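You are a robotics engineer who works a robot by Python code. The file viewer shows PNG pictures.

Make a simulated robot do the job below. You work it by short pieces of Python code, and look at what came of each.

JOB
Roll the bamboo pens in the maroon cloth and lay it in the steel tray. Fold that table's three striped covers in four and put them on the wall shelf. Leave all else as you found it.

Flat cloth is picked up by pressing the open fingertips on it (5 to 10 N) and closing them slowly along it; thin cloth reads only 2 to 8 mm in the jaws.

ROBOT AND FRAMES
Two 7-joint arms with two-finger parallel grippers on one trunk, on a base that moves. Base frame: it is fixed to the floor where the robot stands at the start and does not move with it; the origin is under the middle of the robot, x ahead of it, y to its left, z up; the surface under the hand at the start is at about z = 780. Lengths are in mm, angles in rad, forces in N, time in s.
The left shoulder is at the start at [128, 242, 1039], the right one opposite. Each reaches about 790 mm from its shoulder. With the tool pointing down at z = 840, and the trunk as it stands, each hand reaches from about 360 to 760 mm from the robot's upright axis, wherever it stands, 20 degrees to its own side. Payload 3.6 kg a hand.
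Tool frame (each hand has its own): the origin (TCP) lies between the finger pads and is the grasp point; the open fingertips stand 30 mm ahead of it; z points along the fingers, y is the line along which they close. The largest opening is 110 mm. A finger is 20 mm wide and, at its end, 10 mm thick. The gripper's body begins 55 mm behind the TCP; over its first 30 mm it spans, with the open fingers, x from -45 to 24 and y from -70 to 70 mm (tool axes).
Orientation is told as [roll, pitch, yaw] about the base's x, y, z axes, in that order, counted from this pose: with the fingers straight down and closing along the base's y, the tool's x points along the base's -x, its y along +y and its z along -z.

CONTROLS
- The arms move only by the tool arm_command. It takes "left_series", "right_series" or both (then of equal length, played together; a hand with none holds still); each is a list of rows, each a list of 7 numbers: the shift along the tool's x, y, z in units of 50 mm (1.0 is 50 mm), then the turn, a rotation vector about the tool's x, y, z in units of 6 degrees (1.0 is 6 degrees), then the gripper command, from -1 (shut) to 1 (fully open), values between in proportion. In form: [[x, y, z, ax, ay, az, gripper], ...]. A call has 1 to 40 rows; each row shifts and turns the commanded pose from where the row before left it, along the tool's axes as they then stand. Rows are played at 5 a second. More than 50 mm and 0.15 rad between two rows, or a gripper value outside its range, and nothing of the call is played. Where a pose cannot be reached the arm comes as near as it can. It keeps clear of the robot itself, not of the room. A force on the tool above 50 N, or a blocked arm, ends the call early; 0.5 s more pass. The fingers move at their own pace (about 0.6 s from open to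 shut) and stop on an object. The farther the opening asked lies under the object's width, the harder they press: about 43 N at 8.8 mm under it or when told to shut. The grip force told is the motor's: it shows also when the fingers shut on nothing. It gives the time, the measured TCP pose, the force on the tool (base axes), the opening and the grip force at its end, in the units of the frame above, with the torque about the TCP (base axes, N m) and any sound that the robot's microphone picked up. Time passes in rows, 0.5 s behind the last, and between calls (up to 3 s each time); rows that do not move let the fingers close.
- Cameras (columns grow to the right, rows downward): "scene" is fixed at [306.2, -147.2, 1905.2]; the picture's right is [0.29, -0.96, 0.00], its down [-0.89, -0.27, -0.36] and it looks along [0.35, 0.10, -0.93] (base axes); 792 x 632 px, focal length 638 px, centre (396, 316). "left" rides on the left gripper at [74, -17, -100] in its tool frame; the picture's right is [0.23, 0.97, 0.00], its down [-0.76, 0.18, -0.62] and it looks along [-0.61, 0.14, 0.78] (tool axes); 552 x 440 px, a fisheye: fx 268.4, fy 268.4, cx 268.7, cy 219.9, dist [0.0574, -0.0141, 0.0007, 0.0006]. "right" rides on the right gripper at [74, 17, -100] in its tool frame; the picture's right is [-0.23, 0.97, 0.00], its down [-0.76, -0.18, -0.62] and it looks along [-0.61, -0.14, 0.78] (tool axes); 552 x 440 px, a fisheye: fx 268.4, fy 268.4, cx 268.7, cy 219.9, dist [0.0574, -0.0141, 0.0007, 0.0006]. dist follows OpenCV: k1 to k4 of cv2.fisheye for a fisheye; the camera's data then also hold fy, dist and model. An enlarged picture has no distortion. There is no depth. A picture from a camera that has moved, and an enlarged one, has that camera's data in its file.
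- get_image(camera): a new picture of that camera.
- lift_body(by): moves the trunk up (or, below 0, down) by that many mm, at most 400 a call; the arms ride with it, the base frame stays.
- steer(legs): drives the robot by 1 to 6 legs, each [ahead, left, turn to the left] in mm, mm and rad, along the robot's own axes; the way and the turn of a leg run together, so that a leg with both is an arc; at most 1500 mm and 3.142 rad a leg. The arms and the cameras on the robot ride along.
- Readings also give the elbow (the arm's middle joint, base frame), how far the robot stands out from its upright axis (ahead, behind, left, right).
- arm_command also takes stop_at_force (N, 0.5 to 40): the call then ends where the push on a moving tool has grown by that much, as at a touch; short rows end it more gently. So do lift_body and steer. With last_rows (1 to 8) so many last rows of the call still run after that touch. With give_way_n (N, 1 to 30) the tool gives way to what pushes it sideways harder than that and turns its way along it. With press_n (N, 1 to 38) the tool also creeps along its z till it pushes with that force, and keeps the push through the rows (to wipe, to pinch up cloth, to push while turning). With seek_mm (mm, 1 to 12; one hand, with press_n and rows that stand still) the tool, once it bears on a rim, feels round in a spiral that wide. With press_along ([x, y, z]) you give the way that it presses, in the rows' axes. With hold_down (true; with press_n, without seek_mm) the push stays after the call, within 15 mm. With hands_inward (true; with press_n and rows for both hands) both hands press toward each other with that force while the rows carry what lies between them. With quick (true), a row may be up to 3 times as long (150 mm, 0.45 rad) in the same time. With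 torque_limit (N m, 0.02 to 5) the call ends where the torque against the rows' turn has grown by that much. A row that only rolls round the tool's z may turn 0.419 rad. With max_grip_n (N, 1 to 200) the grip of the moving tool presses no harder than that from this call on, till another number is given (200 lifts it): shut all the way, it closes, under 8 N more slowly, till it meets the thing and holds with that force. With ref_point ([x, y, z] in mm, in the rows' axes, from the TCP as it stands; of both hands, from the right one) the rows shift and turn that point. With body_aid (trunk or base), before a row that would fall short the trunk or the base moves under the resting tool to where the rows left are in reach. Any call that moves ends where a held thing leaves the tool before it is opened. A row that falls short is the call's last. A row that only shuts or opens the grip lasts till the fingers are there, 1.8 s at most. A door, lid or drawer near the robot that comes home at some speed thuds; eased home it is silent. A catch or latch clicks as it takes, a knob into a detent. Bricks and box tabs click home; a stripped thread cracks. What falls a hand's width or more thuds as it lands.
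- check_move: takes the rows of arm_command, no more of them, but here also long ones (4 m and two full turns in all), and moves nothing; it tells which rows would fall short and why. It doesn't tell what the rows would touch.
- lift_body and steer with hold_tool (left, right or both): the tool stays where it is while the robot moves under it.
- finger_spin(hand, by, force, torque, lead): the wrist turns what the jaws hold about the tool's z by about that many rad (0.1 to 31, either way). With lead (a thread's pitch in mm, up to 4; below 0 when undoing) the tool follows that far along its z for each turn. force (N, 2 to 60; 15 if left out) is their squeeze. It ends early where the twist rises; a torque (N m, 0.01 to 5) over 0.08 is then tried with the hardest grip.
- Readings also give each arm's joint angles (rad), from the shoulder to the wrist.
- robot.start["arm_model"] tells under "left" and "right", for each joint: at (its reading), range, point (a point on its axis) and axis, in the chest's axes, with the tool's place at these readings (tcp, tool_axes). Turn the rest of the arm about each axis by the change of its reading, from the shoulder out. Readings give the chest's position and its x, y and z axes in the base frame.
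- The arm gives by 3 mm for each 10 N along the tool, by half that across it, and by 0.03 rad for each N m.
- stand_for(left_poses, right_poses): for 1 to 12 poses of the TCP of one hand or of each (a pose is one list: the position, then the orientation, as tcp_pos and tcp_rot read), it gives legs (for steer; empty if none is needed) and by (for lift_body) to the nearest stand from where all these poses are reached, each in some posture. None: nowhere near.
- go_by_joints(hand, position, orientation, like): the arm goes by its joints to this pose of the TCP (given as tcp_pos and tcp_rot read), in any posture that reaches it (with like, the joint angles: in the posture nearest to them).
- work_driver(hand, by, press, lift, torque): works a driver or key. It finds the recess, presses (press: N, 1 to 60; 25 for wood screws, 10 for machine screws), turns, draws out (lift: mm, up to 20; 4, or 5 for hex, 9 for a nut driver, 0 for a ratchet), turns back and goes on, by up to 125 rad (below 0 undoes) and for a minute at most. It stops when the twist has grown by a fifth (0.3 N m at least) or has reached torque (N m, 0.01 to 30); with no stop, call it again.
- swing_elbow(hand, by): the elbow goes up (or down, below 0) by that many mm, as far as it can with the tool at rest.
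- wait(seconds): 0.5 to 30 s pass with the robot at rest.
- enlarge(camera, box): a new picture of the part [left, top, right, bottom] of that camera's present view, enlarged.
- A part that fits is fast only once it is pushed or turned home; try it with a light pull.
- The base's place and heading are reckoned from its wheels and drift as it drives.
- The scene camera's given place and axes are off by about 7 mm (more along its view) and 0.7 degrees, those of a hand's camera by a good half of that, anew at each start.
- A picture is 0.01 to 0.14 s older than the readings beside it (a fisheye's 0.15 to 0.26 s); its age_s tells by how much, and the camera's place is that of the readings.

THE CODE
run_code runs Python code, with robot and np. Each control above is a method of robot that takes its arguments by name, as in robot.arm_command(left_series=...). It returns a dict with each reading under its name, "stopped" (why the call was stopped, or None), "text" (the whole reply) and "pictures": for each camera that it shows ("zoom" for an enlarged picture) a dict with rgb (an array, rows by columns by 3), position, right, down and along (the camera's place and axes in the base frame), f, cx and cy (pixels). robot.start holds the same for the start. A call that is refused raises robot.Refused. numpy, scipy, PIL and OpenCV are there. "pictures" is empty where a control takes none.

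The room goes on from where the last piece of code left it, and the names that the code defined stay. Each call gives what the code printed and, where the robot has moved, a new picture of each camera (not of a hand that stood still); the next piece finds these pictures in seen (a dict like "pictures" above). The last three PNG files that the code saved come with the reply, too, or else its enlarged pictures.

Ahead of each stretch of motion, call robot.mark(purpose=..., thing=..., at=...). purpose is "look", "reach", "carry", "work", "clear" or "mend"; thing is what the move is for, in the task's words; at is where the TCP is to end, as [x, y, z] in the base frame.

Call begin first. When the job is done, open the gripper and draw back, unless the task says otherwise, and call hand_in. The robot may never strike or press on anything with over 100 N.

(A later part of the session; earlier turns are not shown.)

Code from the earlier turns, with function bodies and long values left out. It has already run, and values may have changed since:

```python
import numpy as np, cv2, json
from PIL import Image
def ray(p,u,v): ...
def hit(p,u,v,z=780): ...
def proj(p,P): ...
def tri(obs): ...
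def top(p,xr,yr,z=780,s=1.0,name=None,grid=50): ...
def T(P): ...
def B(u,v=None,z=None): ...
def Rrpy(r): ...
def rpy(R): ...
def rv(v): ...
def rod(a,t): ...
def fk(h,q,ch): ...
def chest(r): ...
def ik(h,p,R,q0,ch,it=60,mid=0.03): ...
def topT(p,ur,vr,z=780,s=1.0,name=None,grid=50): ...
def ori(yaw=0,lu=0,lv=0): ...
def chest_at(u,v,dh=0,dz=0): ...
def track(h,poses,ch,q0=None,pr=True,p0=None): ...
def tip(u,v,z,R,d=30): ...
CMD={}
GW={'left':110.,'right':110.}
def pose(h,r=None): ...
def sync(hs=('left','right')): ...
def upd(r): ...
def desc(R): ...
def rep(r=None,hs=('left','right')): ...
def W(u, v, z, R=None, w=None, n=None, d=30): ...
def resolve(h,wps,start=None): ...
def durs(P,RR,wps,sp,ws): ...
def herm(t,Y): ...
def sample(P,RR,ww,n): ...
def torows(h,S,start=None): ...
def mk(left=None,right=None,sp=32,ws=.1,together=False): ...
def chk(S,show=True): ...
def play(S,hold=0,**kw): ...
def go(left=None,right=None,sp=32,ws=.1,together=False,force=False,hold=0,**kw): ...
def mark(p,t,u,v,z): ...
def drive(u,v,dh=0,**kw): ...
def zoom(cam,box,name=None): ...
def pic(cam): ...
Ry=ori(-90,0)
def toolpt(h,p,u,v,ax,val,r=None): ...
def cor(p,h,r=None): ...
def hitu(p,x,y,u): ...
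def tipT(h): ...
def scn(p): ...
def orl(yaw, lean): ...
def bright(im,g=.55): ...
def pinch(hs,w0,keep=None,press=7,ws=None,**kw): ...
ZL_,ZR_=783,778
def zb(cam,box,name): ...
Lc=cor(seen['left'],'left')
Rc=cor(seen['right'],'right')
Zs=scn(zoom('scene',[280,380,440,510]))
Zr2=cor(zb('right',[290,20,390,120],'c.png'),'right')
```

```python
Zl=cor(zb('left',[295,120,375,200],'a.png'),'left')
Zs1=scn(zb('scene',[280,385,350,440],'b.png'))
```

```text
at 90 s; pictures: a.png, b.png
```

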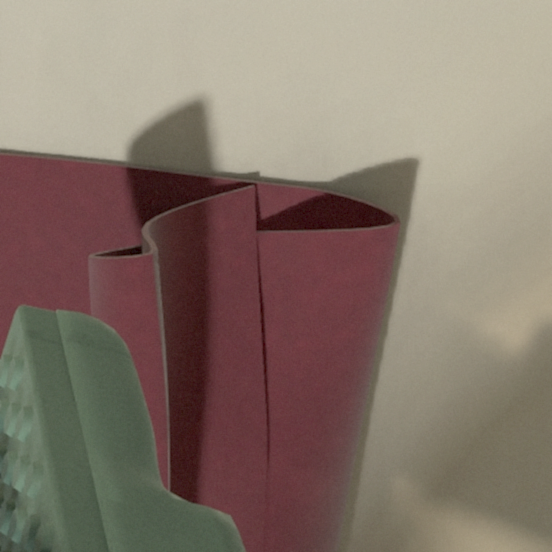

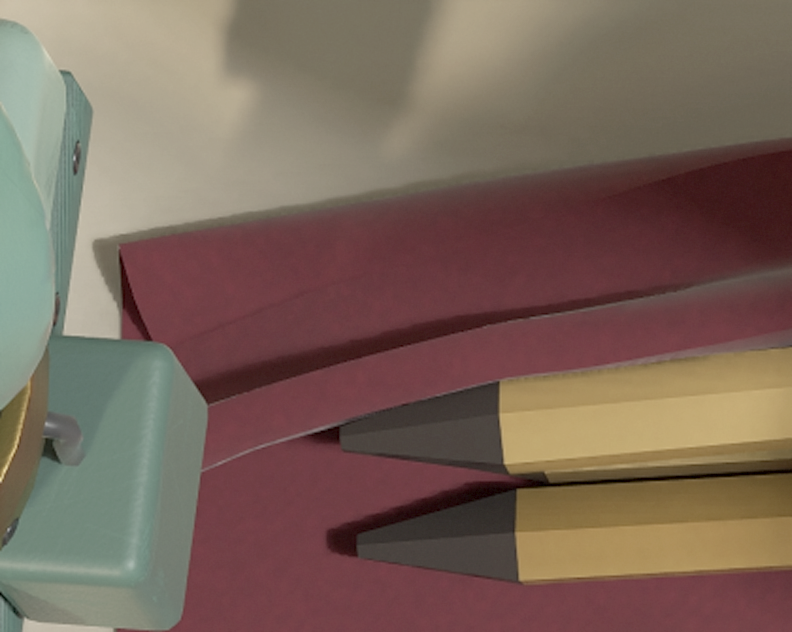

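```python
mark('mend','maroon cloth',480,-18,830)
Rp=ori(-80,0)
r=go(left=[W(478,-18,ZL_+42,Rp,w=36,n=7)],right=[W(525,-240,ZR_+55,ori(-84,0),w=30,n=7)])
Zl2=cor(zb('left',[230,80,350,200],'a.png'),'left');Zr3=cor(zb('right',[220,60,360,200],'b.png'),'right')
```

```text
t 92.1 stopped None base [54.4, -133.1, 0.227] chest [ 132. -142. 1045.]
  left tcp [478.3 -18.3 854.5] tip [478.1 -18.1 824.5] ori [-80.4  -0.3   0.4] dcmd [ 0.3 -0.3 -0.5] w 35.7 gf 0.0 F [-0.7  0.4  0. ] elb [ 417.  264. 1035.] q [ 1.86  0.64 -1.53  2.1   2.22 -1.97  0.7 ]
  right tcp [ 526.  -240.5  864.3] tip [ 526.1 -240.6  834.3] ori [-84.3   0.3  -0.2] dcmd [ 1.  -0.5  1.3] w 29.8 gf 0.0 F [-0.3  0.1  0.5] elb [ 435. -515. 1060.] q [ 1.96  0.53 -1.61  1.89 -2.11  1.88 -0.92]
at 92 s; pictures: scene, right, left, a.png, b.png
```

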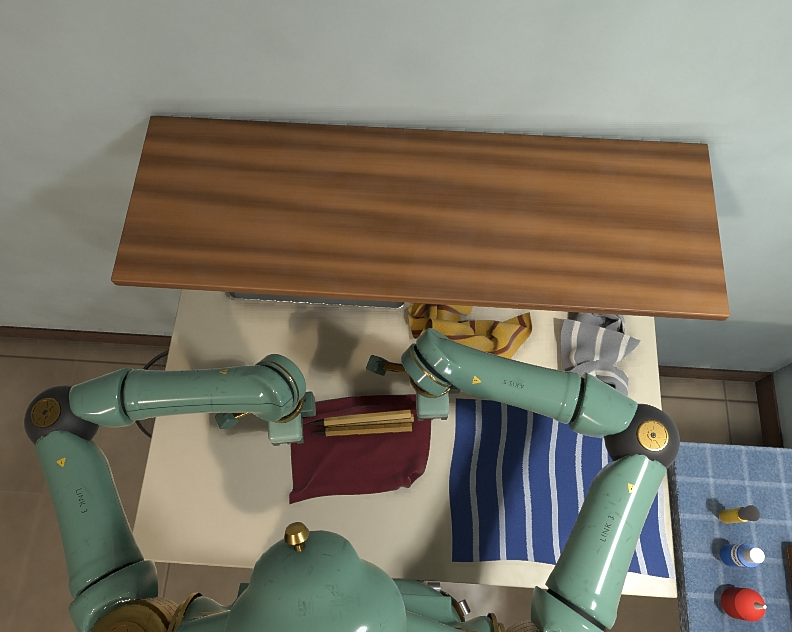

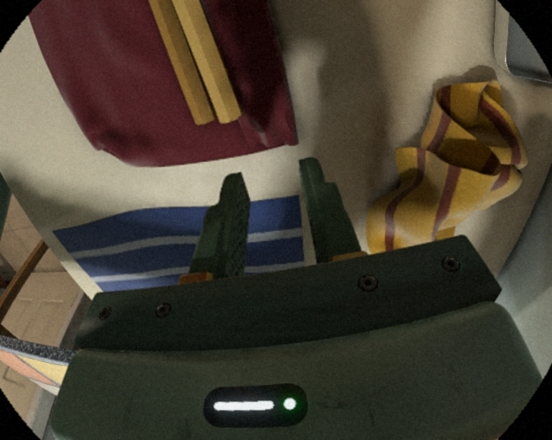

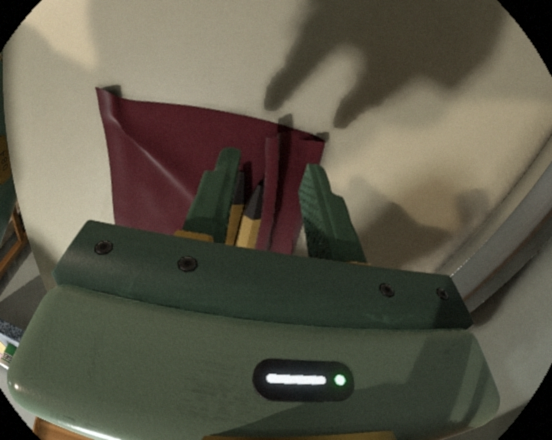

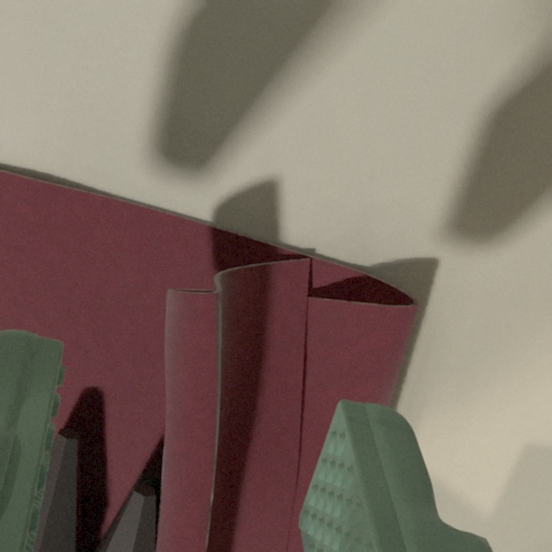

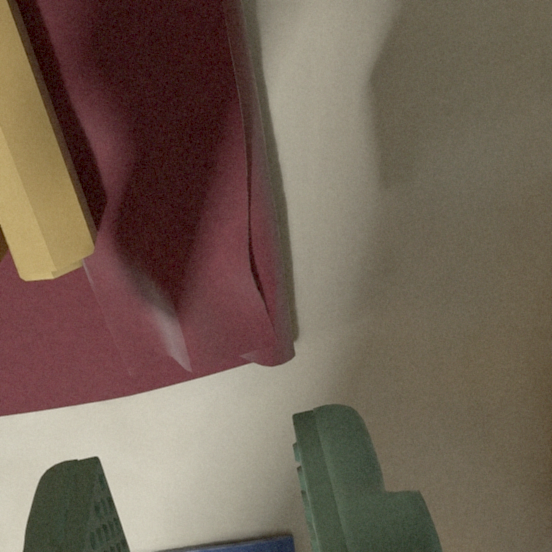

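```python
def tr(n,*obs):
    X,e=tri(obs);print(n,T(X).round(1),np.round(e,1));return T(X)
tr('L corner',(Zl,256,185),(Zl2,311,258));tr('L ridge',(Zl,144,232),(Zl2,216,277));tr('L hemfold',(Zl,90,256),(Zl2,167,291));tr('L rear',(Zl,398,222),(Zl2,415,305))
tr('R corner',(Zr2,318,412),(Zr3,276,339));tr('R ridge',(Zr2,228,448),(Zr3,191,371));tr('R hemfold',(Zr2,156,466),(Zr3,133,375));tr('R rear',(Zr2,328,433),(Zr3,294,357));
```

```text
L corner [489.   4. 794.] [1.2 1.2]
L ridge [475.1  -1.1 803.9] [1. 1.]
L hemfold [468.9  -4.1 807.7] [1.2 1.2]
L rear [505.6   5.3 799.2] [1.4 1.4]
R corner [ 541.2 -235.7  784.1] [1.7 1.7]
R ridge [ 523.3 -236.8  791. ] [1.1 1.1]
R hemfold [ 511.  -238.6  784.8] [1. 1.]
R rear [ 544.8 -241.7  779.2] [1.2 1.2]
at 92 s; pictures: none, as the robot has not moved
```

```python
Rq=ori(-86,0)
r=go(left=[W(478.5,-17,ZL_+13,Rp,w=26,n=5)],right=[W(520,-230,ZR_+28,Rq,w=26,n=3),W(519,-230,ZR_+4,Rq,n=4)])
zb('left',[210,80,360,230],'a.png');zb('right',[200,90,350,240],'b.png')
```

```text
t 93.7 stopped None base [54.4, -133.1, 0.227] chest [ 132. -142. 1045.]
  left tcp [479.1 -16.7 826. ] tip [478.9 -16.5 796. ] ori [-80.3  -0.3   0.3] dcmd [0.6 0.3 0. ] w 25.8 gf 0.0 F [-0.2 -0.1  0.4] elb [ 416.  264. 1015.] q [ 1.78  0.64 -1.54  2.09  2.13 -1.94  0.68]
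  right tcp [ 519.7 -230.5  813.3] tip [ 519.8 -230.6  783.3] ori [-85.9   0.2  -0.2] dcmd [ 0.7 -0.5  1.3] w 25.8 gf 0.1 F [-0.4  0.2  0.9] elb [ 438. -507. 1030.] q [ 1.85  0.5  -1.66  1.89 -2.19  1.8  -0.81]
at 94 s; pictures: scene, right, left, a.png, b.png
```

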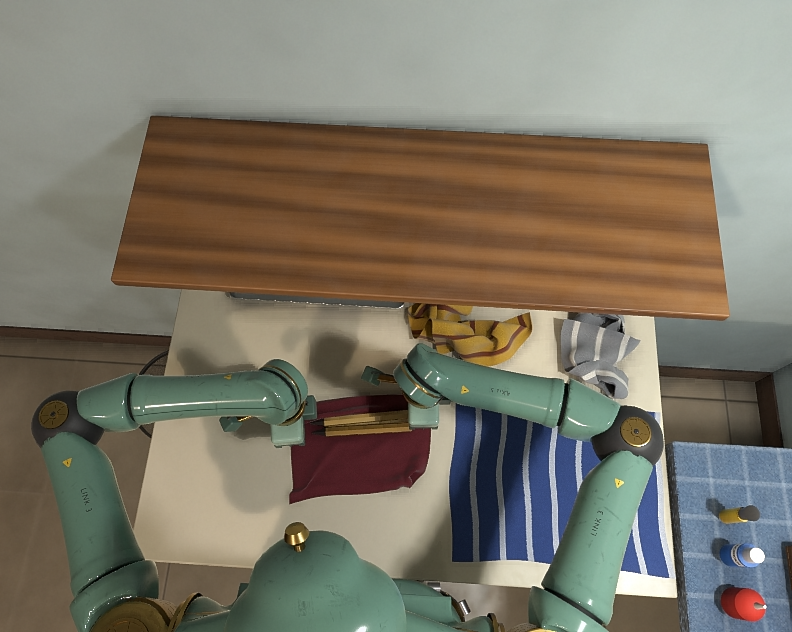

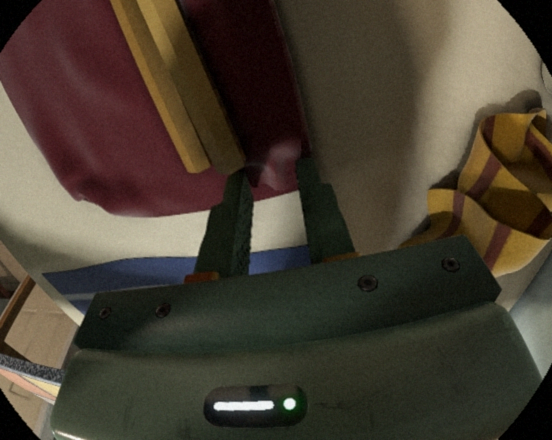

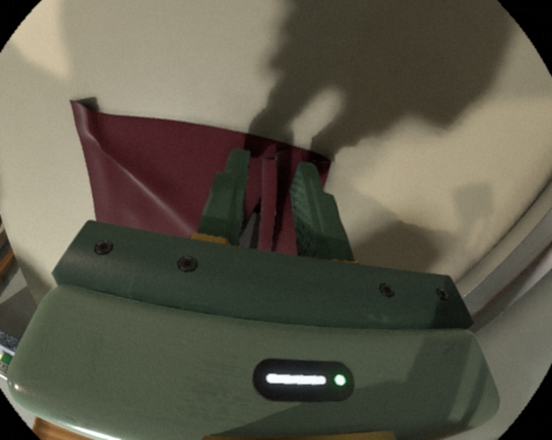

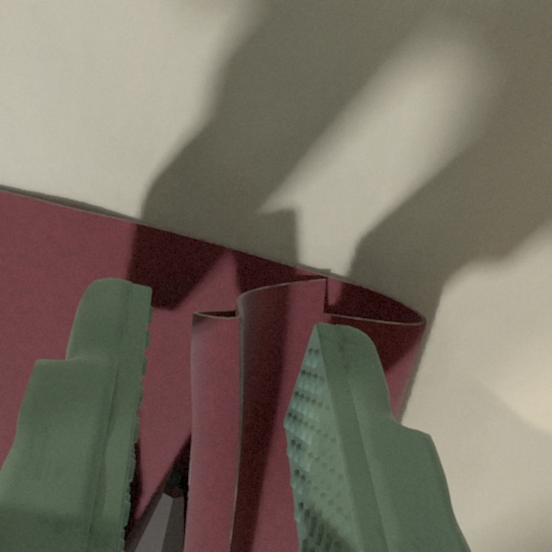

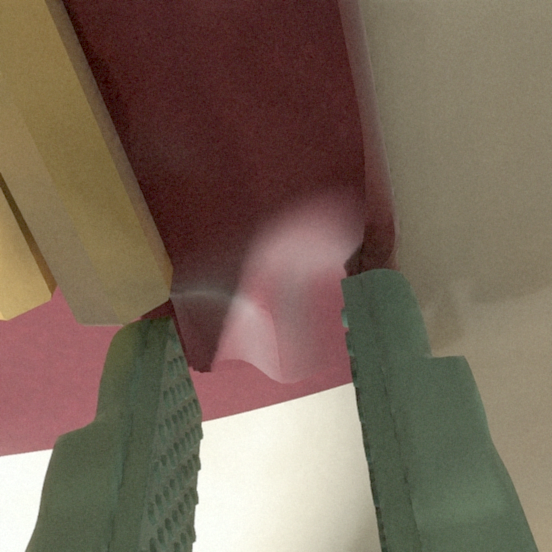

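```python
def closing(u,v,z,R,ws): return [W(u,v,z,R,w=w,n=1) for w in ws]
r=go(left=closing(477,-17,ZL_+11,Rp,[19,12,0,0,0]),right=closing(519,-230,ZR_+3,Rq,[19,12,0,0,0]))
mark('work','maroon cloth',505,-228,845)
r=go(left=[W(480,-17,ZL_+40,Rp,n=5)],right=[W(516,-230,ZR_+36,Rq,n=5)])
Zs=scn(zb('scene',[275,370,445,500],'a.png'));zb('left',[190,70,380,260],'b.png');zb('right',[160,0,380,220],'c.png');
```

```text
t 95.4 stopped None base [54.5, -133.1, 0.227] chest [ 132. -142. 1045.]
  left tcp [477.3 -17.  824.5] tip [477.3 -16.8 794.5] ori [-80.3  -0.1   0.4] dcmd [ 0.3 -0.   0.5] w 1.7 gf 42.8 F [-0.4  0.1  0.5] elb [ 415.  264. 1014.] q [ 1.78  0.64 -1.55  2.1   2.12 -1.94  0.68]
  right tcp [ 520.4 -230.8  812.2] tip [ 520.5 -230.9  782.2] ori [-85.9   0.1  -0.2] dcmd [ 1.4 -0.8  1.2] w 1.7 gf 42.6 F [-0.3  0.1  0.4] elb [ 438. -507. 1029.] q [ 1.85  0.5  -1.66  1.88 -2.19  1.8  -0.81]
t 96.7 stopped None base [54.5, -133.1, 0.227] chest [ 132. -142. 1045.]
  left tcp [480.6 -16.8 853. ] tip [480.6 -16.6 823. ] ori [-80.4  -0.1   0.4] dcmd [0.6 0.2 0. ] w 1.7 gf 42.5 F [-0.3  0.1  0.1] elb [ 417.  264. 1036.] q [ 1.86  0.64 -1.54  2.09  2.21 -1.96  0.69]
  right tcp [ 517.1 -231.1  845.6] tip [ 517.1 -231.2  815.6] ori [-86.    0.1  -0.2] dcmd [ 1.1 -1.1  1.6] w 1.7 gf 42.6 F [-0.3  0.2  0.2] elb [ 438. -508. 1049.] q [ 1.92  0.51 -1.63  1.9  -2.14  1.85 -0.83]
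at 97 s; pictures: scene, right, left, a.png, b.png, c.png
```

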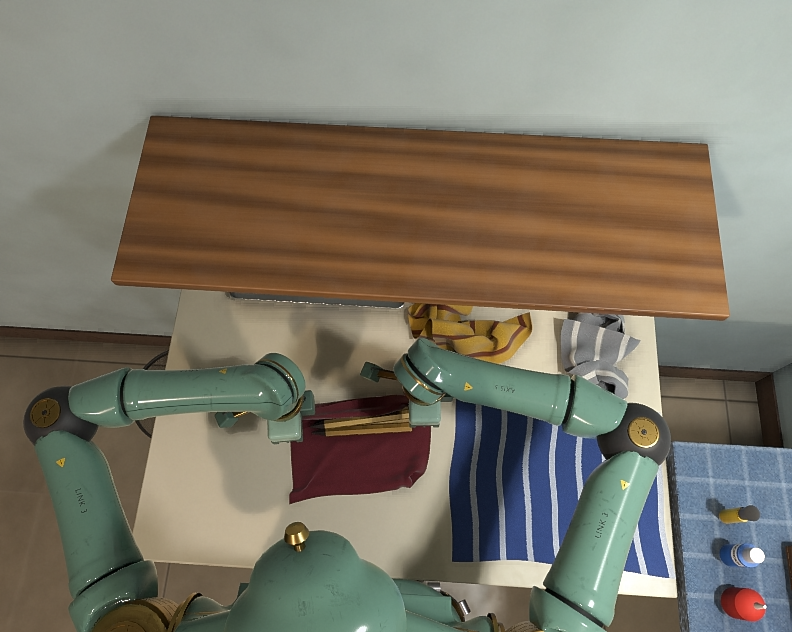

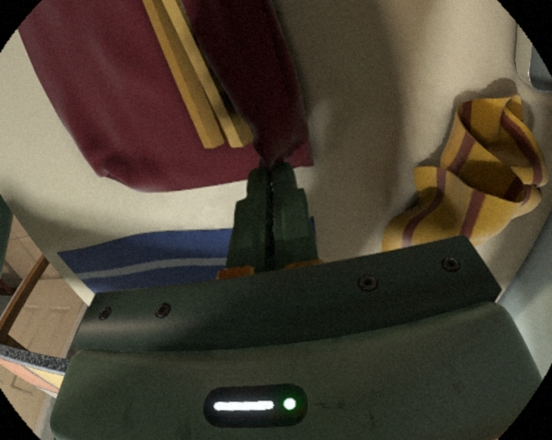

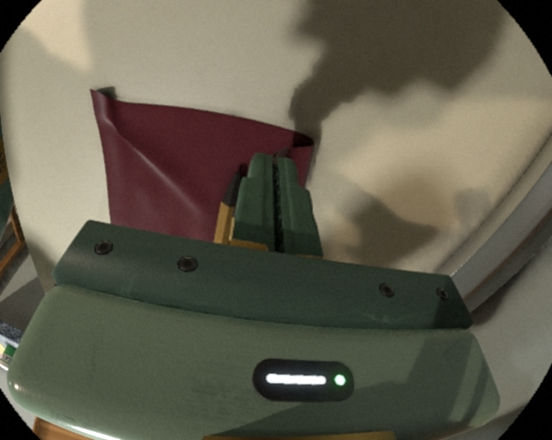

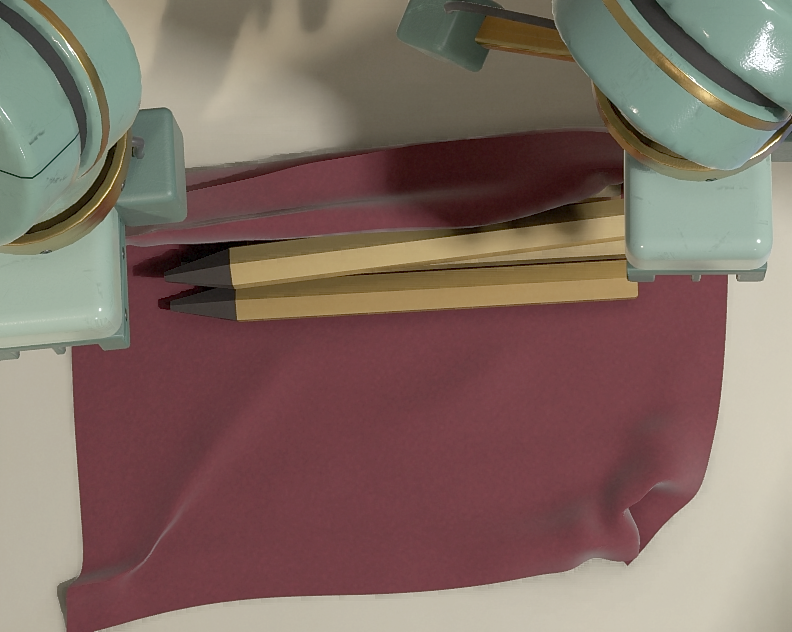

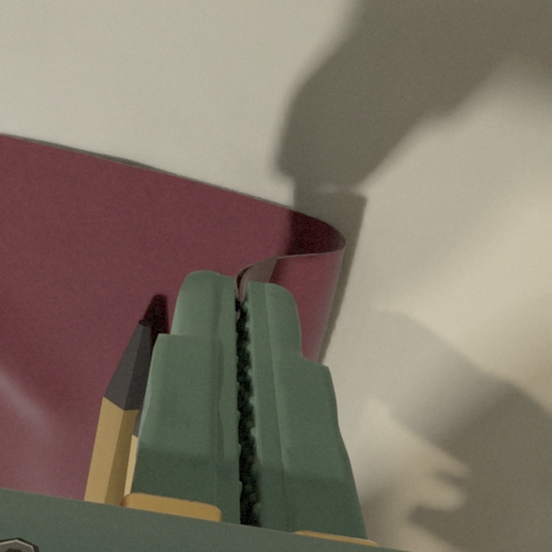

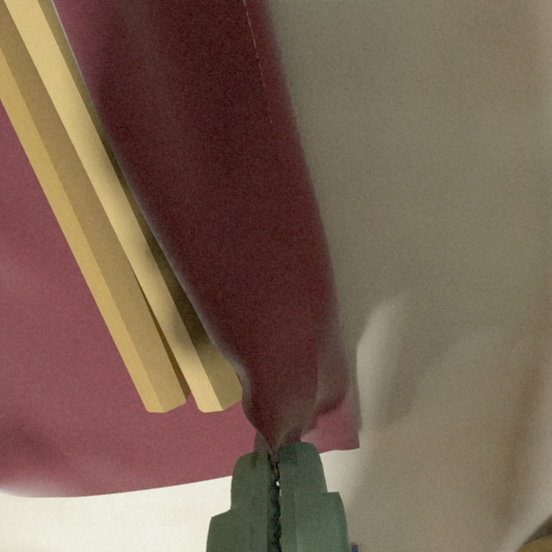

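```python
r=go(left=[W(482,-16,ZL_+66,ori(-83,0),n=6)],right=[W(506,-231,ZR_+66,Rq,n=6)])
Zs=scn(zb('scene',[275,370,445,500],'a.png'));zb('left',[190,70,380,260],'b.png');zb('right',[160,0,380,220],'c.png');
```

```text
t 98.6 stopped None base [54.5, -133.1, 0.227] chest [ 132. -142. 1045.]
  left tcp [483.  -15.6 879.1] tip [482.9 -15.4 849.1] ori [-83.1  -0.1   0.4] dcmd [1.  0.4 0.1] w 1.7 gf 42.7 F [-0.2  0.   0.4] elb [ 416.  264. 1053.] q [ 1.92  0.64 -1.52  2.08  2.3  -1.99  0.65]
  right tcp [ 507.  -231.9  875.1] tip [ 507.1 -232.   845.1] ori [-86.    0.1  -0.2] dcmd [ 1.  -0.9  1.1] w 1.7 gf 43.5 F [-0.1  0.   0.2] elb [ 435. -512. 1066.] q [ 1.97  0.52 -1.6   1.94 -2.1   1.9  -0.83]
at 99 s; pictures: scene, right, left, a.png, b.png, c.png
```

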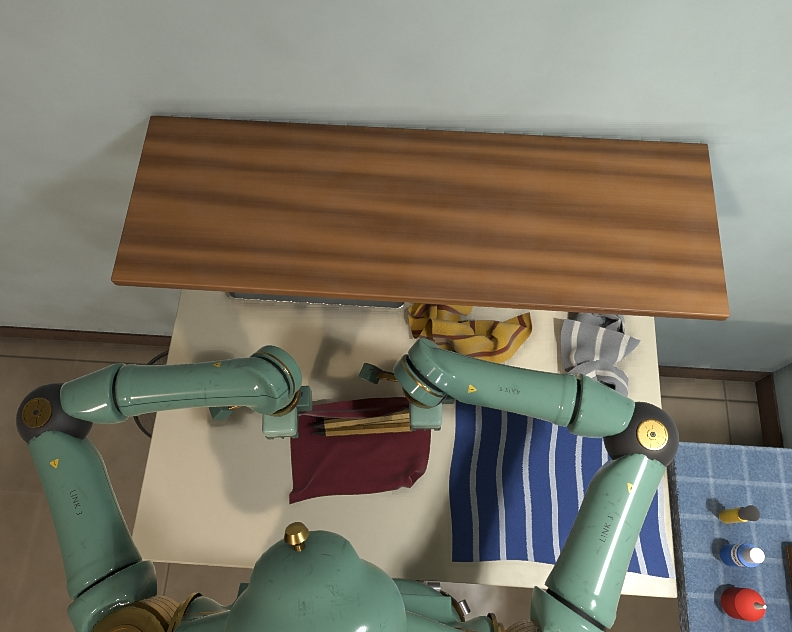

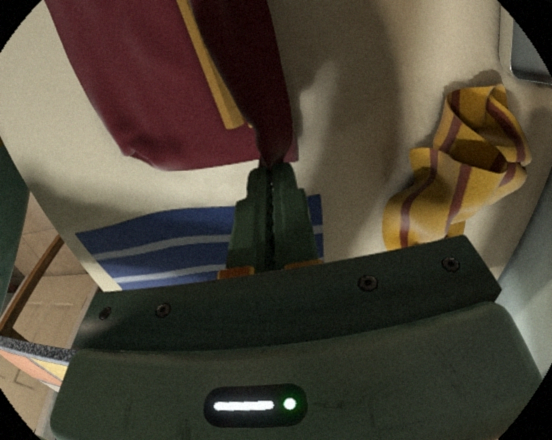

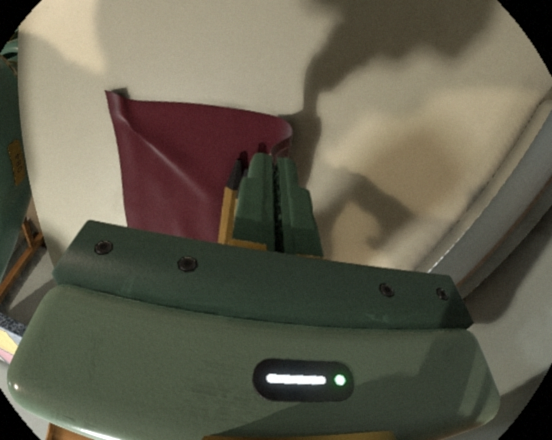

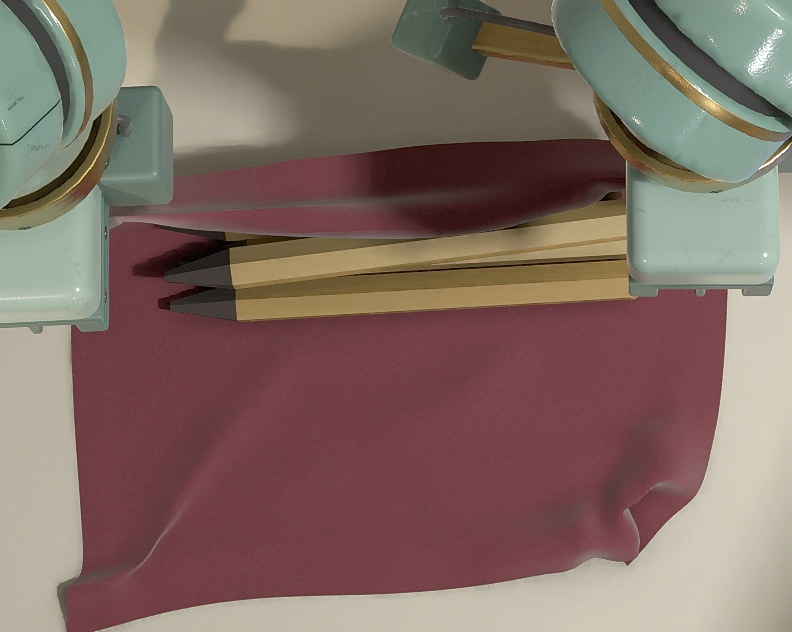

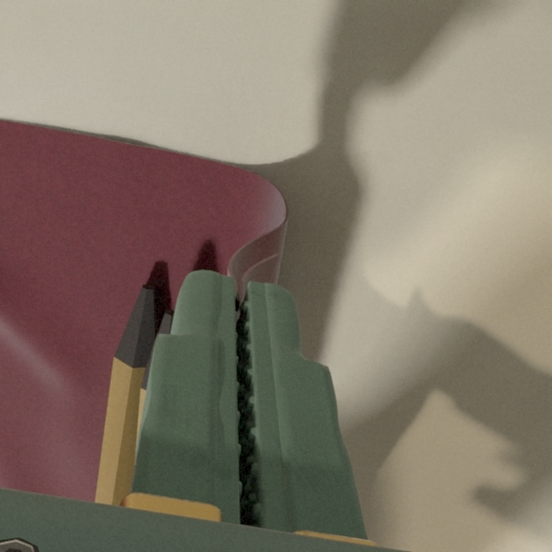

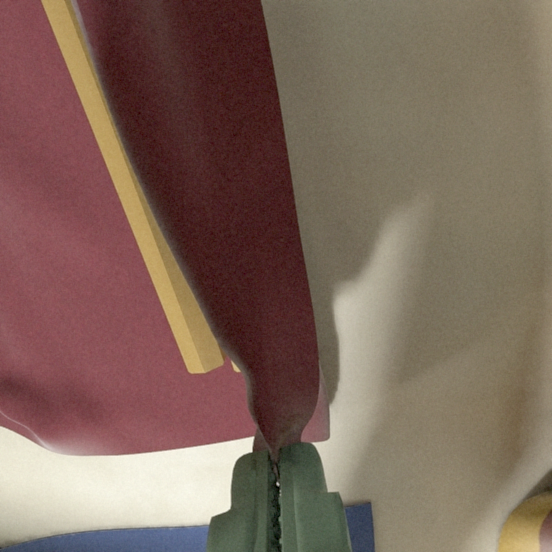

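```python
mark('work','maroon cloth',466,-231,820)
Rl=ori(-84,0)
r=go(left=[W(462,-16,ZL_+56,Rl,n=3),W(445,-17,ZL_+36,Rl,n=3),W(442,-18,ZL_+12,Rl,n=4)],
     right=[W(486,-232,ZR_+56,Rl,n=3),W(467,-233,ZR_+36,Rl,n=3),W(464,-233,ZR_+12,Rl,n=4)])
Zs=scn(zb('scene',[275,370,445,500],'a.png'));zb('left',[190,70,380,260],'b.png');zb('right',[160,0,380,220],'c.png');
```

```text
t 101.5 stopped None base [54.4, -133.1, 0.227] chest [ 132. -142. 1045.]
  left tcp [442.7 -17.7 825.5] tip [442.6 -17.5 795.5] ori [-83.9  -0.2   0.4] dcmd [0.7 0.3 0.5] w 1.7 gf 43.0 F [-0.2 -0.1  0.4] elb [ 413.  269. 1014.] q [ 1.78  0.66 -1.55  2.23  2.12 -1.94  0.74]
  right tcp [ 465.3 -233.7  821. ] tip [ 465.3 -233.7  791. ] ori [-84.    0.   -0.1] dcmd [ 1.3 -0.7  1. ] w 1.7 gf 42.7 F [-0.2  0.   0.3] elb [ 432. -521. 1029.] q [ 1.84  0.55 -1.63  2.1  -2.21  1.84 -0.7 ]
at 101 s; pictures: scene, right, left, a.png, b.png, c.png
```

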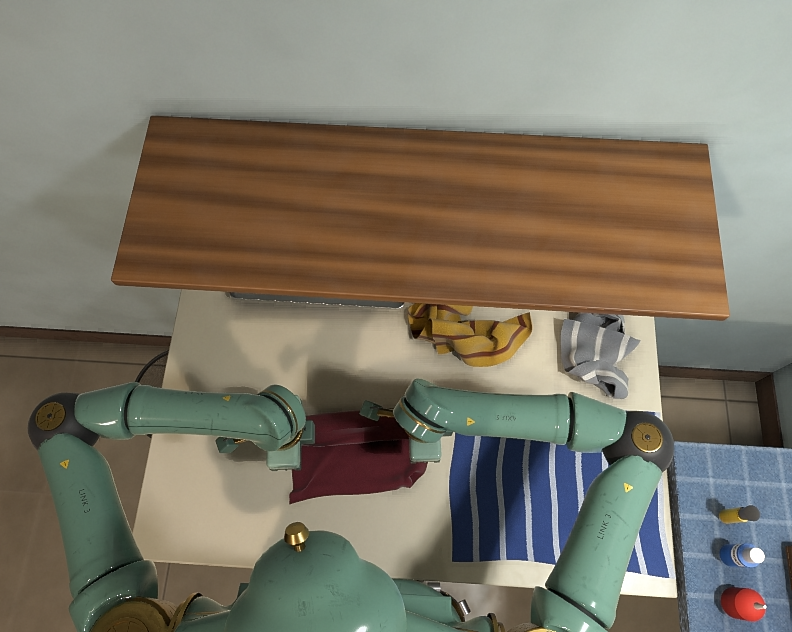

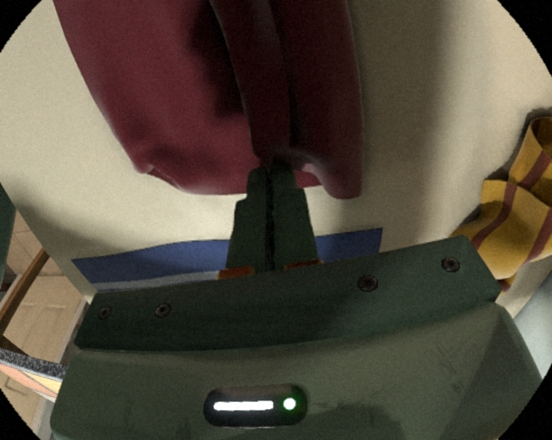

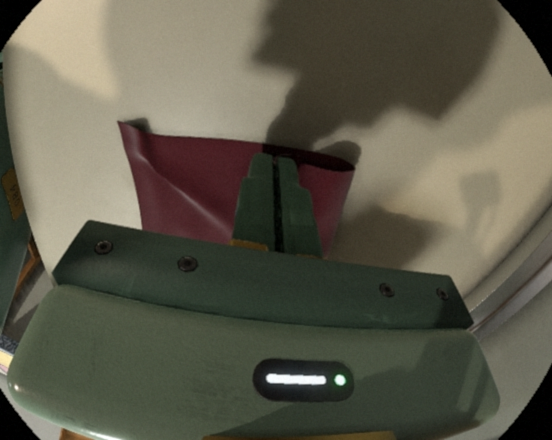

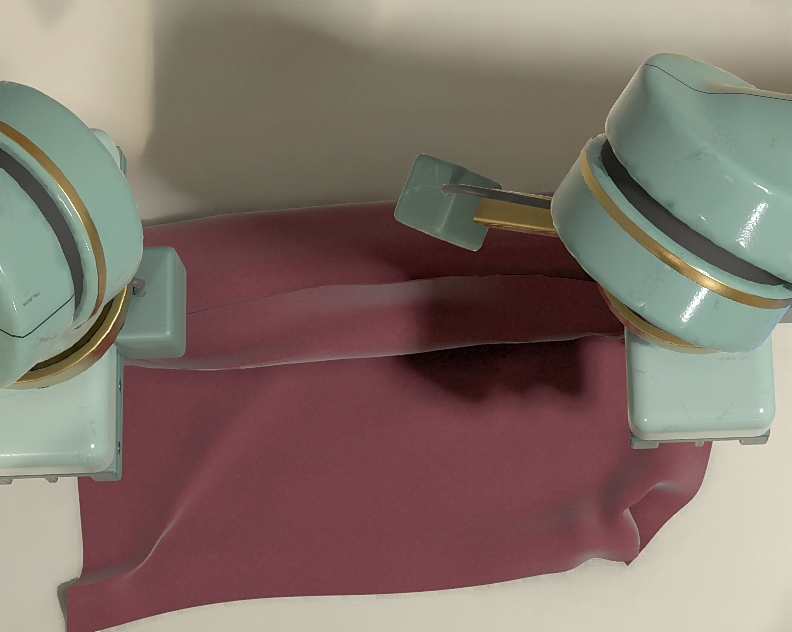

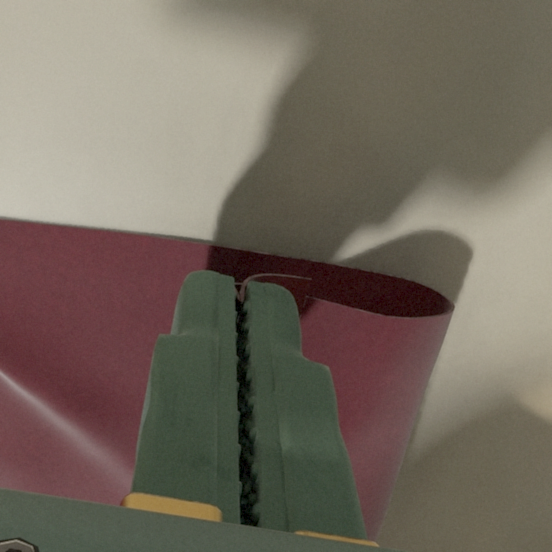

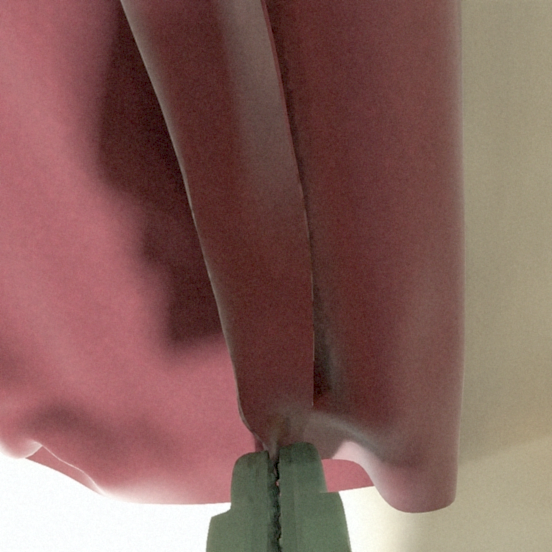

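```python
r=go(left=[W(448,-18,ZL_+6,Rl,n=3),W(443,-18,ZL_+6,Rl,w=14,n=3),W(440,-18,ZL_+40,Rl,n=3),W(372,-34,ZL_+32,Rl,w=26,n=5)],
     right=[W(469,-233,ZR_+6,Rl,n=3),W(464,-233,ZR_+6,Rl,w=14,n=3),W(461,-233,ZR_+40,Rl,n=3),W(396,-222,ZR_+32,Rl,w=30,n=5)])
Zs=scn(zb('scene',[275,370,445,500],'a.png'))
Lc=cor(seen['left'] if False else pic('left'),'left');Rc=cor(pic('right'),'right')
Image.fromarray(bright(topT(Lc,(320,530),(-120,20),z=783,s=3,grid=20))).save('b.png')
Image.fromarray(bright(topT(Rc,(320,530),(-280,-130),z=778,s=3,grid=20))).save('c.png')
```

```text
t 104.8 stopped None base [54.5, -133.1, 0.227] chest [ 132. -142. 1045.]
  left tcp [372.4 -33.3 845.5] tip [372.4 -33.1 815.5] ori [-83.9  -0.    0.4] dcmd [0.4 0.7 0.5] w 25.6 gf 0.1 F [-0.4 -0.   0.1] elb [ 425.  250. 1043.] q [ 1.89  0.59 -1.6   2.45  2.17 -1.88  0.99]
  right tcp [ 396.7 -222.   840.7] tip [ 396.7 -222.   810.7] ori [-84.1   0.    0. ] dcmd [ 0.7 -0.   0.7] w 29.6 gf 0.0 F [-0.3  0.2  0.3] elb [ 438. -509. 1034.] q [ 1.86  0.51 -1.58  2.32 -2.21  1.9  -0.47]
at 105 s; pictures: scene, right, left, a.png, b.png, c.png
```

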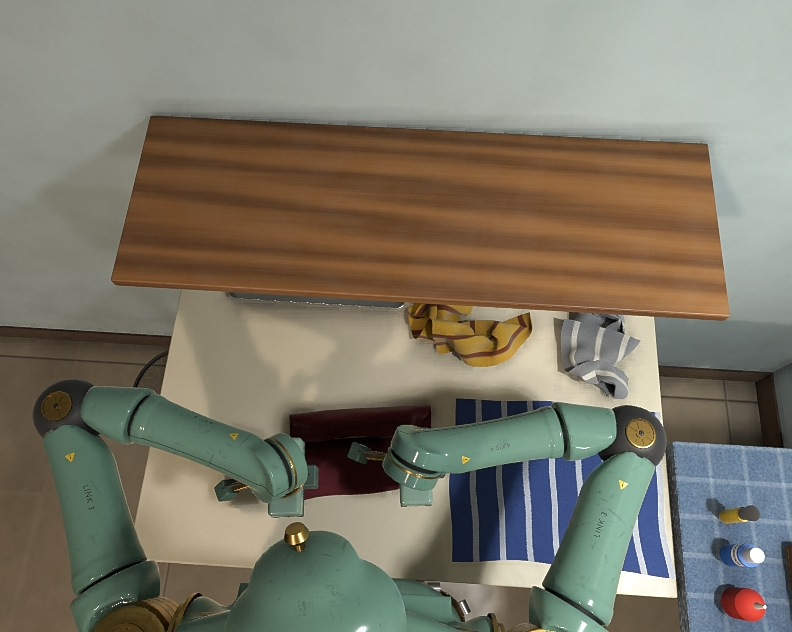

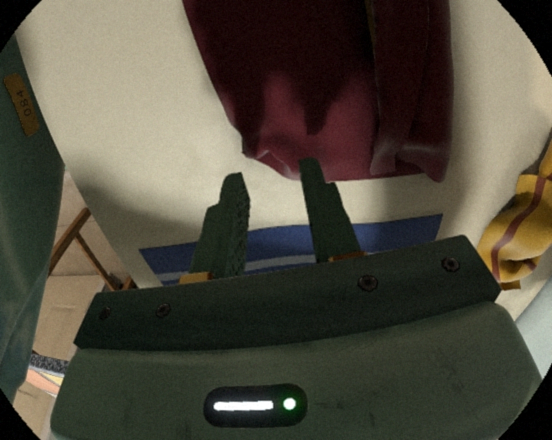

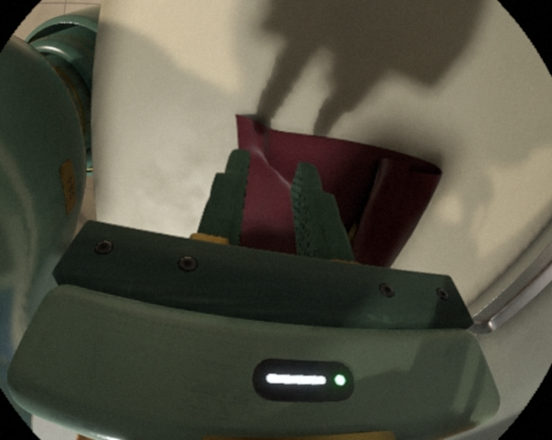

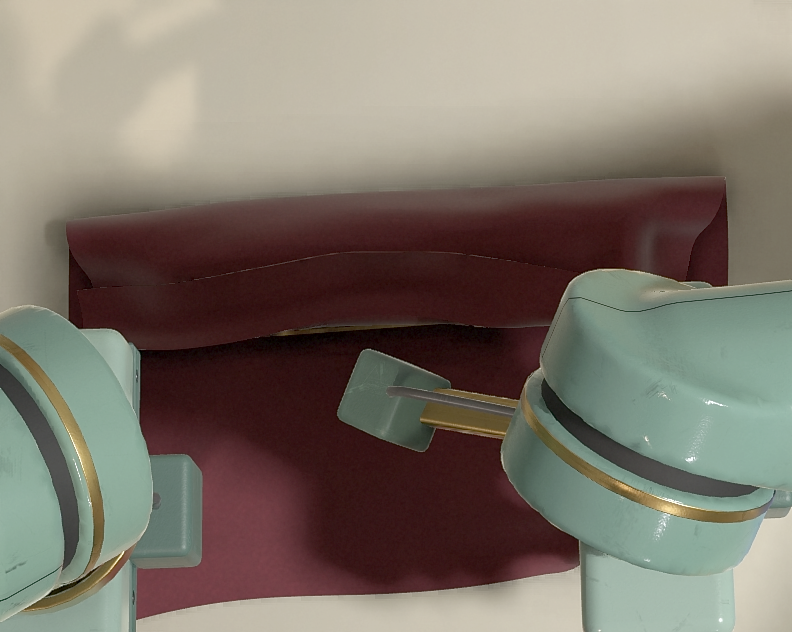

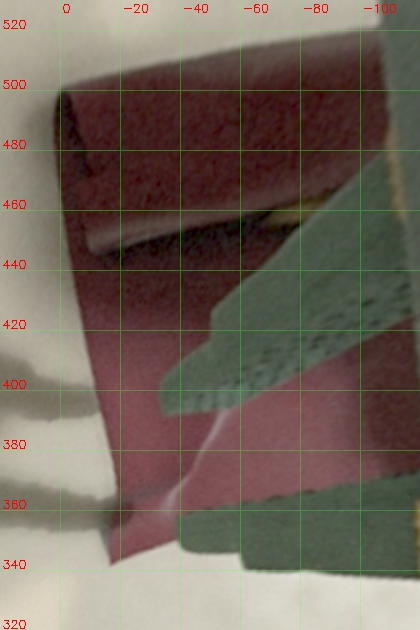

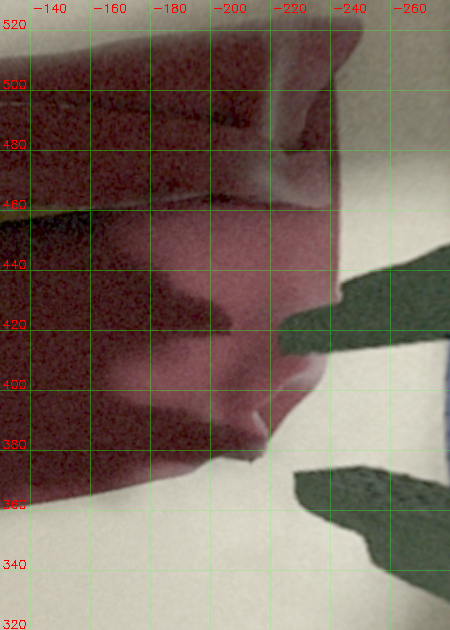

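```python
mark('work','maroon cloth',408,-213,808)
r=go(left=[W(367,-35,ZL_+2,Rl,n=5)],right=[W(396,-212,ZR_+3,Rl,n=5)])
def pinch(hs,w0,keep=None,press=7,**kw):
    w0=w0 if isinstance(w0,dict) else {h:w0 for h in hs};ser={};n=int(max(1,round((max(w0.values())-8)/5.5)))
    for h in hs:
        ws=list(np.linspace(w0[h],8,n+1)[1:])+[0,0,0]
        k=(keep or {}).get(h,0);rows=[[0,0,0,0,0,0,w0[h]/55-1]]*2;wp=w0[h]
        for w in ws:
            rows.append([0,float(k*(wp-max(w,3))/2/50),0,0,0,0,float(w/55-1)]);wp=max(w,3)
        ser[h+'_series']=rows;GW[h]=0
    r=upd(robot.arm_command(**ser,press_n=press,**kw));sync(hs);rep(r,hs)
    for h in hs:
        p,R=CMD[h];F=np.array(r[h+'_wrist_force']);CMD[h]=(p-0.43*(F@R[:,2])*R[:,2],R)
    return r
r=pinch(('left','right'),{'left':26,'right':30},keep={'left':1,'right':1})
a=tipT('left');b=tipT('right')
r=go(left=[W(a[0]+5,a[1],ZL_+22,Rl,n=3),W(a[0]+28,a[1]+3,ZL_+58,Rl,n=4)],right=[W(b[0]+5,b[1],ZR_+22,Rl,n=3),W(b[0]+24,b[1]+2,ZR_+54,Rl,n=4)])
Zs=scn(zb('scene',[275,370,445,500],'a.png'));zb('left',[170,60,400,260],'b.png');zb('right',[160,20,400,240],'c.png');
```

```text
t 106.0 stopped None base [54.5, -133.1, 0.227] chest [ 132. -141. 1044.]
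  left tcp [367. -34. 815.] tip [367.  -33.8 785. ] ori [-83.9  -0.2   0.4] dcmd [0. 1. 0.] w 25.6 gf 0.0 F [-0.3  0.2  0.4] elb [ 426.  248. 1014.] q [ 1.79  0.58 -1.64  2.46  2.05 -1.9   1.02]
  right tcp [ 397.6 -212.1  811.2] tip [ 397.5 -212.1  781.2] ori [-84.1  -0.1  -0. ] dcmd [ 1.6 -0.1  0.2] w 29.6 gf 0.0 F [-0.3  0.2  0.4] elb [ 441. -498. 1015.] q [ 1.8   0.47 -1.64  2.29 -2.28  1.86 -0.44]
t 108.0 stopped None base [54.4, -133.1, 0.227] chest [ 131. -142. 1045.]
  left tcp [377.3 -33.2 812.4] tip [377.3 -33.2 782.4] ori [-84.1   0.1   0.1] dcmd [0. 0. 0.] w 2.1 gf 22.4 F [-1.8 -1.3  7.3] elb [ 423.  253. 1010.] q [ 1.78  0.6  -1.63  2.42  2.04 -1.9   0.97]
  right tcp [ 409.4 -210.5  808.5] tip [ 409.4 -210.5  778.5] ori [-84.   -0.1  -0. ] dcmd [0. 0. 0.] w 2.1 gf 20.1 F [-2.3  0.8  7. ] elb [ 441. -498. 1015.] q [ 1.81  0.47 -1.65  2.24 -2.27  1.85 -0.48]
t 109.8 stopped None base [54.4, -133.1, 0.227] chest [ 132. -141. 1044.]
  left tcp [407.2 -30.4 872.6] tip [407.  -30.3 842.6] ori [-84.1  -0.4   0.1] dcmd [ 1.9 -0.2  1.6] w 2.1 gf 22.5 F [-0.4 -1.1  0.1] elb [ 420.  258. 1059.] q [ 1.95  0.62 -1.55  2.33  2.29 -1.92  0.87]
  right tcp [ 434.5 -209.1  863.1] tip [ 434.6 -209.1  833.1] ori [-84.1   0.1   0. ] dcmd [ 1.1 -0.6  1.1] w 2.1 gf 19.7 F [-0.4  1.   0.1] elb [ 442. -498. 1053.] q [ 1.93  0.47 -1.57  2.17 -2.14  1.91 -0.59]
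at 110 s; pictures: scene, right, left, a.png, b.png, c.png
```

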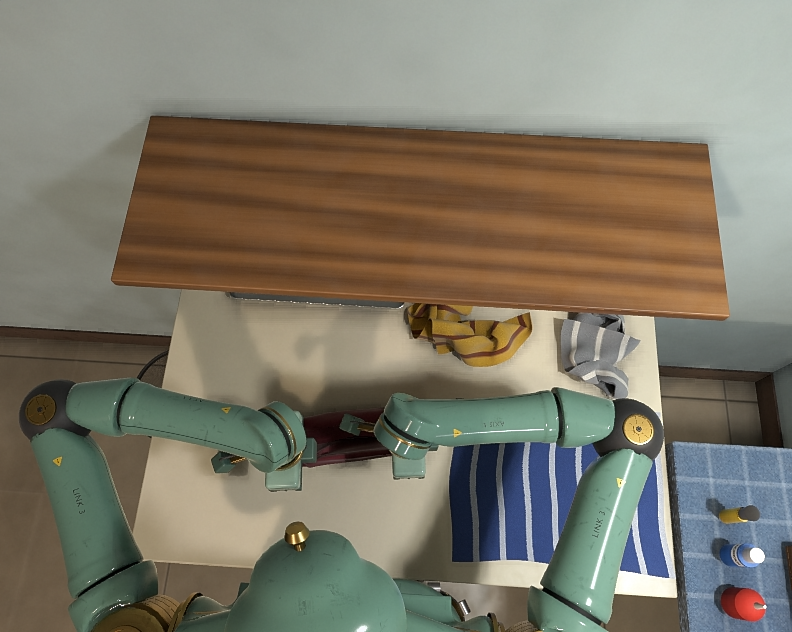

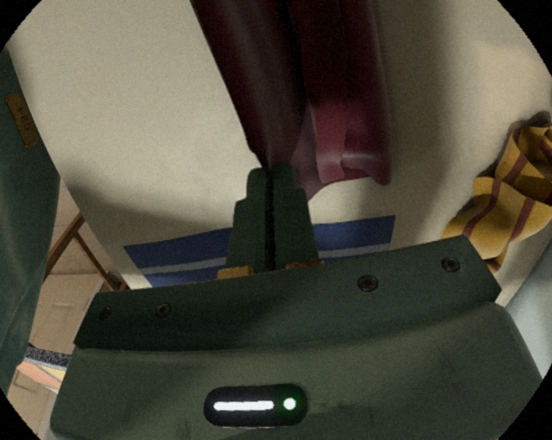

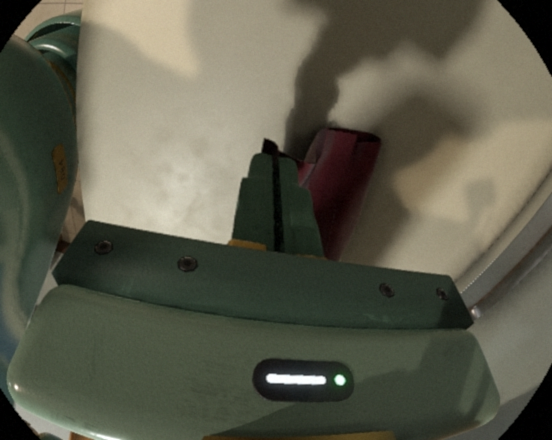

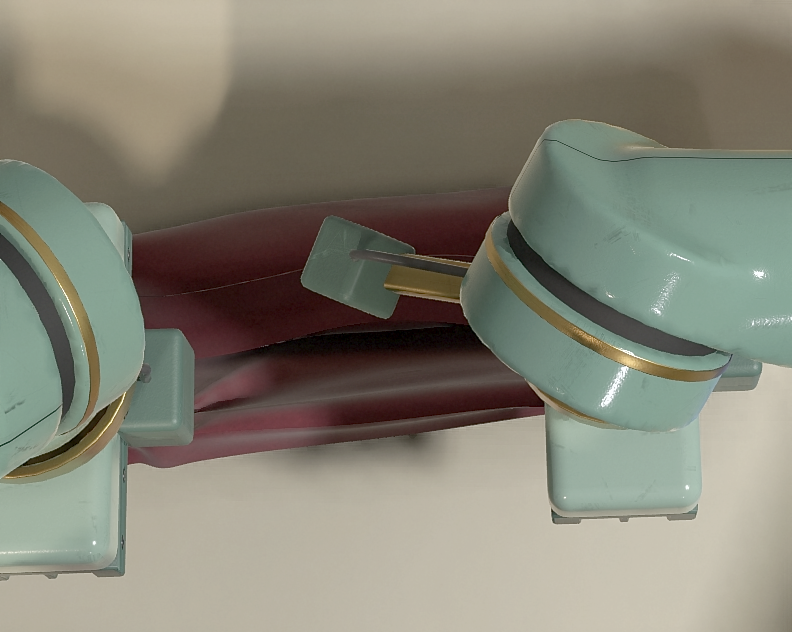

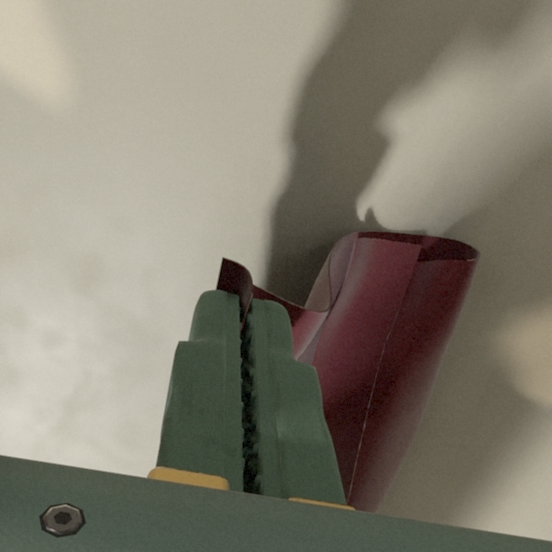

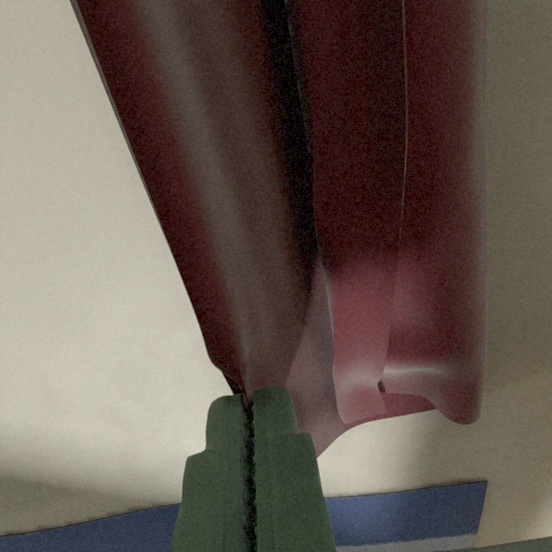

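```python
mark('work','maroon cloth',527,-198,832)
r=go(left=[W(450,-25,ZL_+70,Rl,n=4),W(490,-20,ZL_+61,Rl,n=3),W(511,-18,ZL_+40,Rl,n=3),W(516,-17,ZL_+22,Rl,n=3)],
     right=[W(470,-205,ZR_+60,Rl,n=4),W(502,-201,ZR_+52,Rl,n=3),W(521,-199,ZR_+37,Rl,n=3),W(527,-198,ZR_+24,Rl,n=3)])
Zs=scn(zb('scene',[275,370,445,500],'a.png'));zb('left',[150,60,380,260],'b.png');zb('right',[120,20,380,240],'c.png');
```

```text
t 112.8 stopped None base [54.5, -133.1, 0.227] chest [ 132. -141. 1046.]
  left tcp [517.2 -17.2 836. ] tip [517.  -17.1 806. ] ori [-84.   -0.4   0.1] dcmd [ 1.2 -0.2  1. ] w 2.1 gf 22.2 F [-0.5 -1.1  0.6] elb [ 421.  256. 1017.] q [ 1.78  0.61 -1.5   1.95  2.16 -1.97  0.52]
  right tcp [ 528.3 -198.1  833.5] tip [ 528.4 -198.2  803.5] ori [-84.1   0.2  -0.1] dcmd [ 1.3 -0.1  1.5] w 2.1 gf 20.6 F [-0.4  1.1  1.2] elb [ 449. -476. 1044.] q [ 1.9   0.4  -1.65  1.8  -2.14  1.81 -0.84]
at 113 s; pictures: scene, right, left, a.png, b.png, c.png
```

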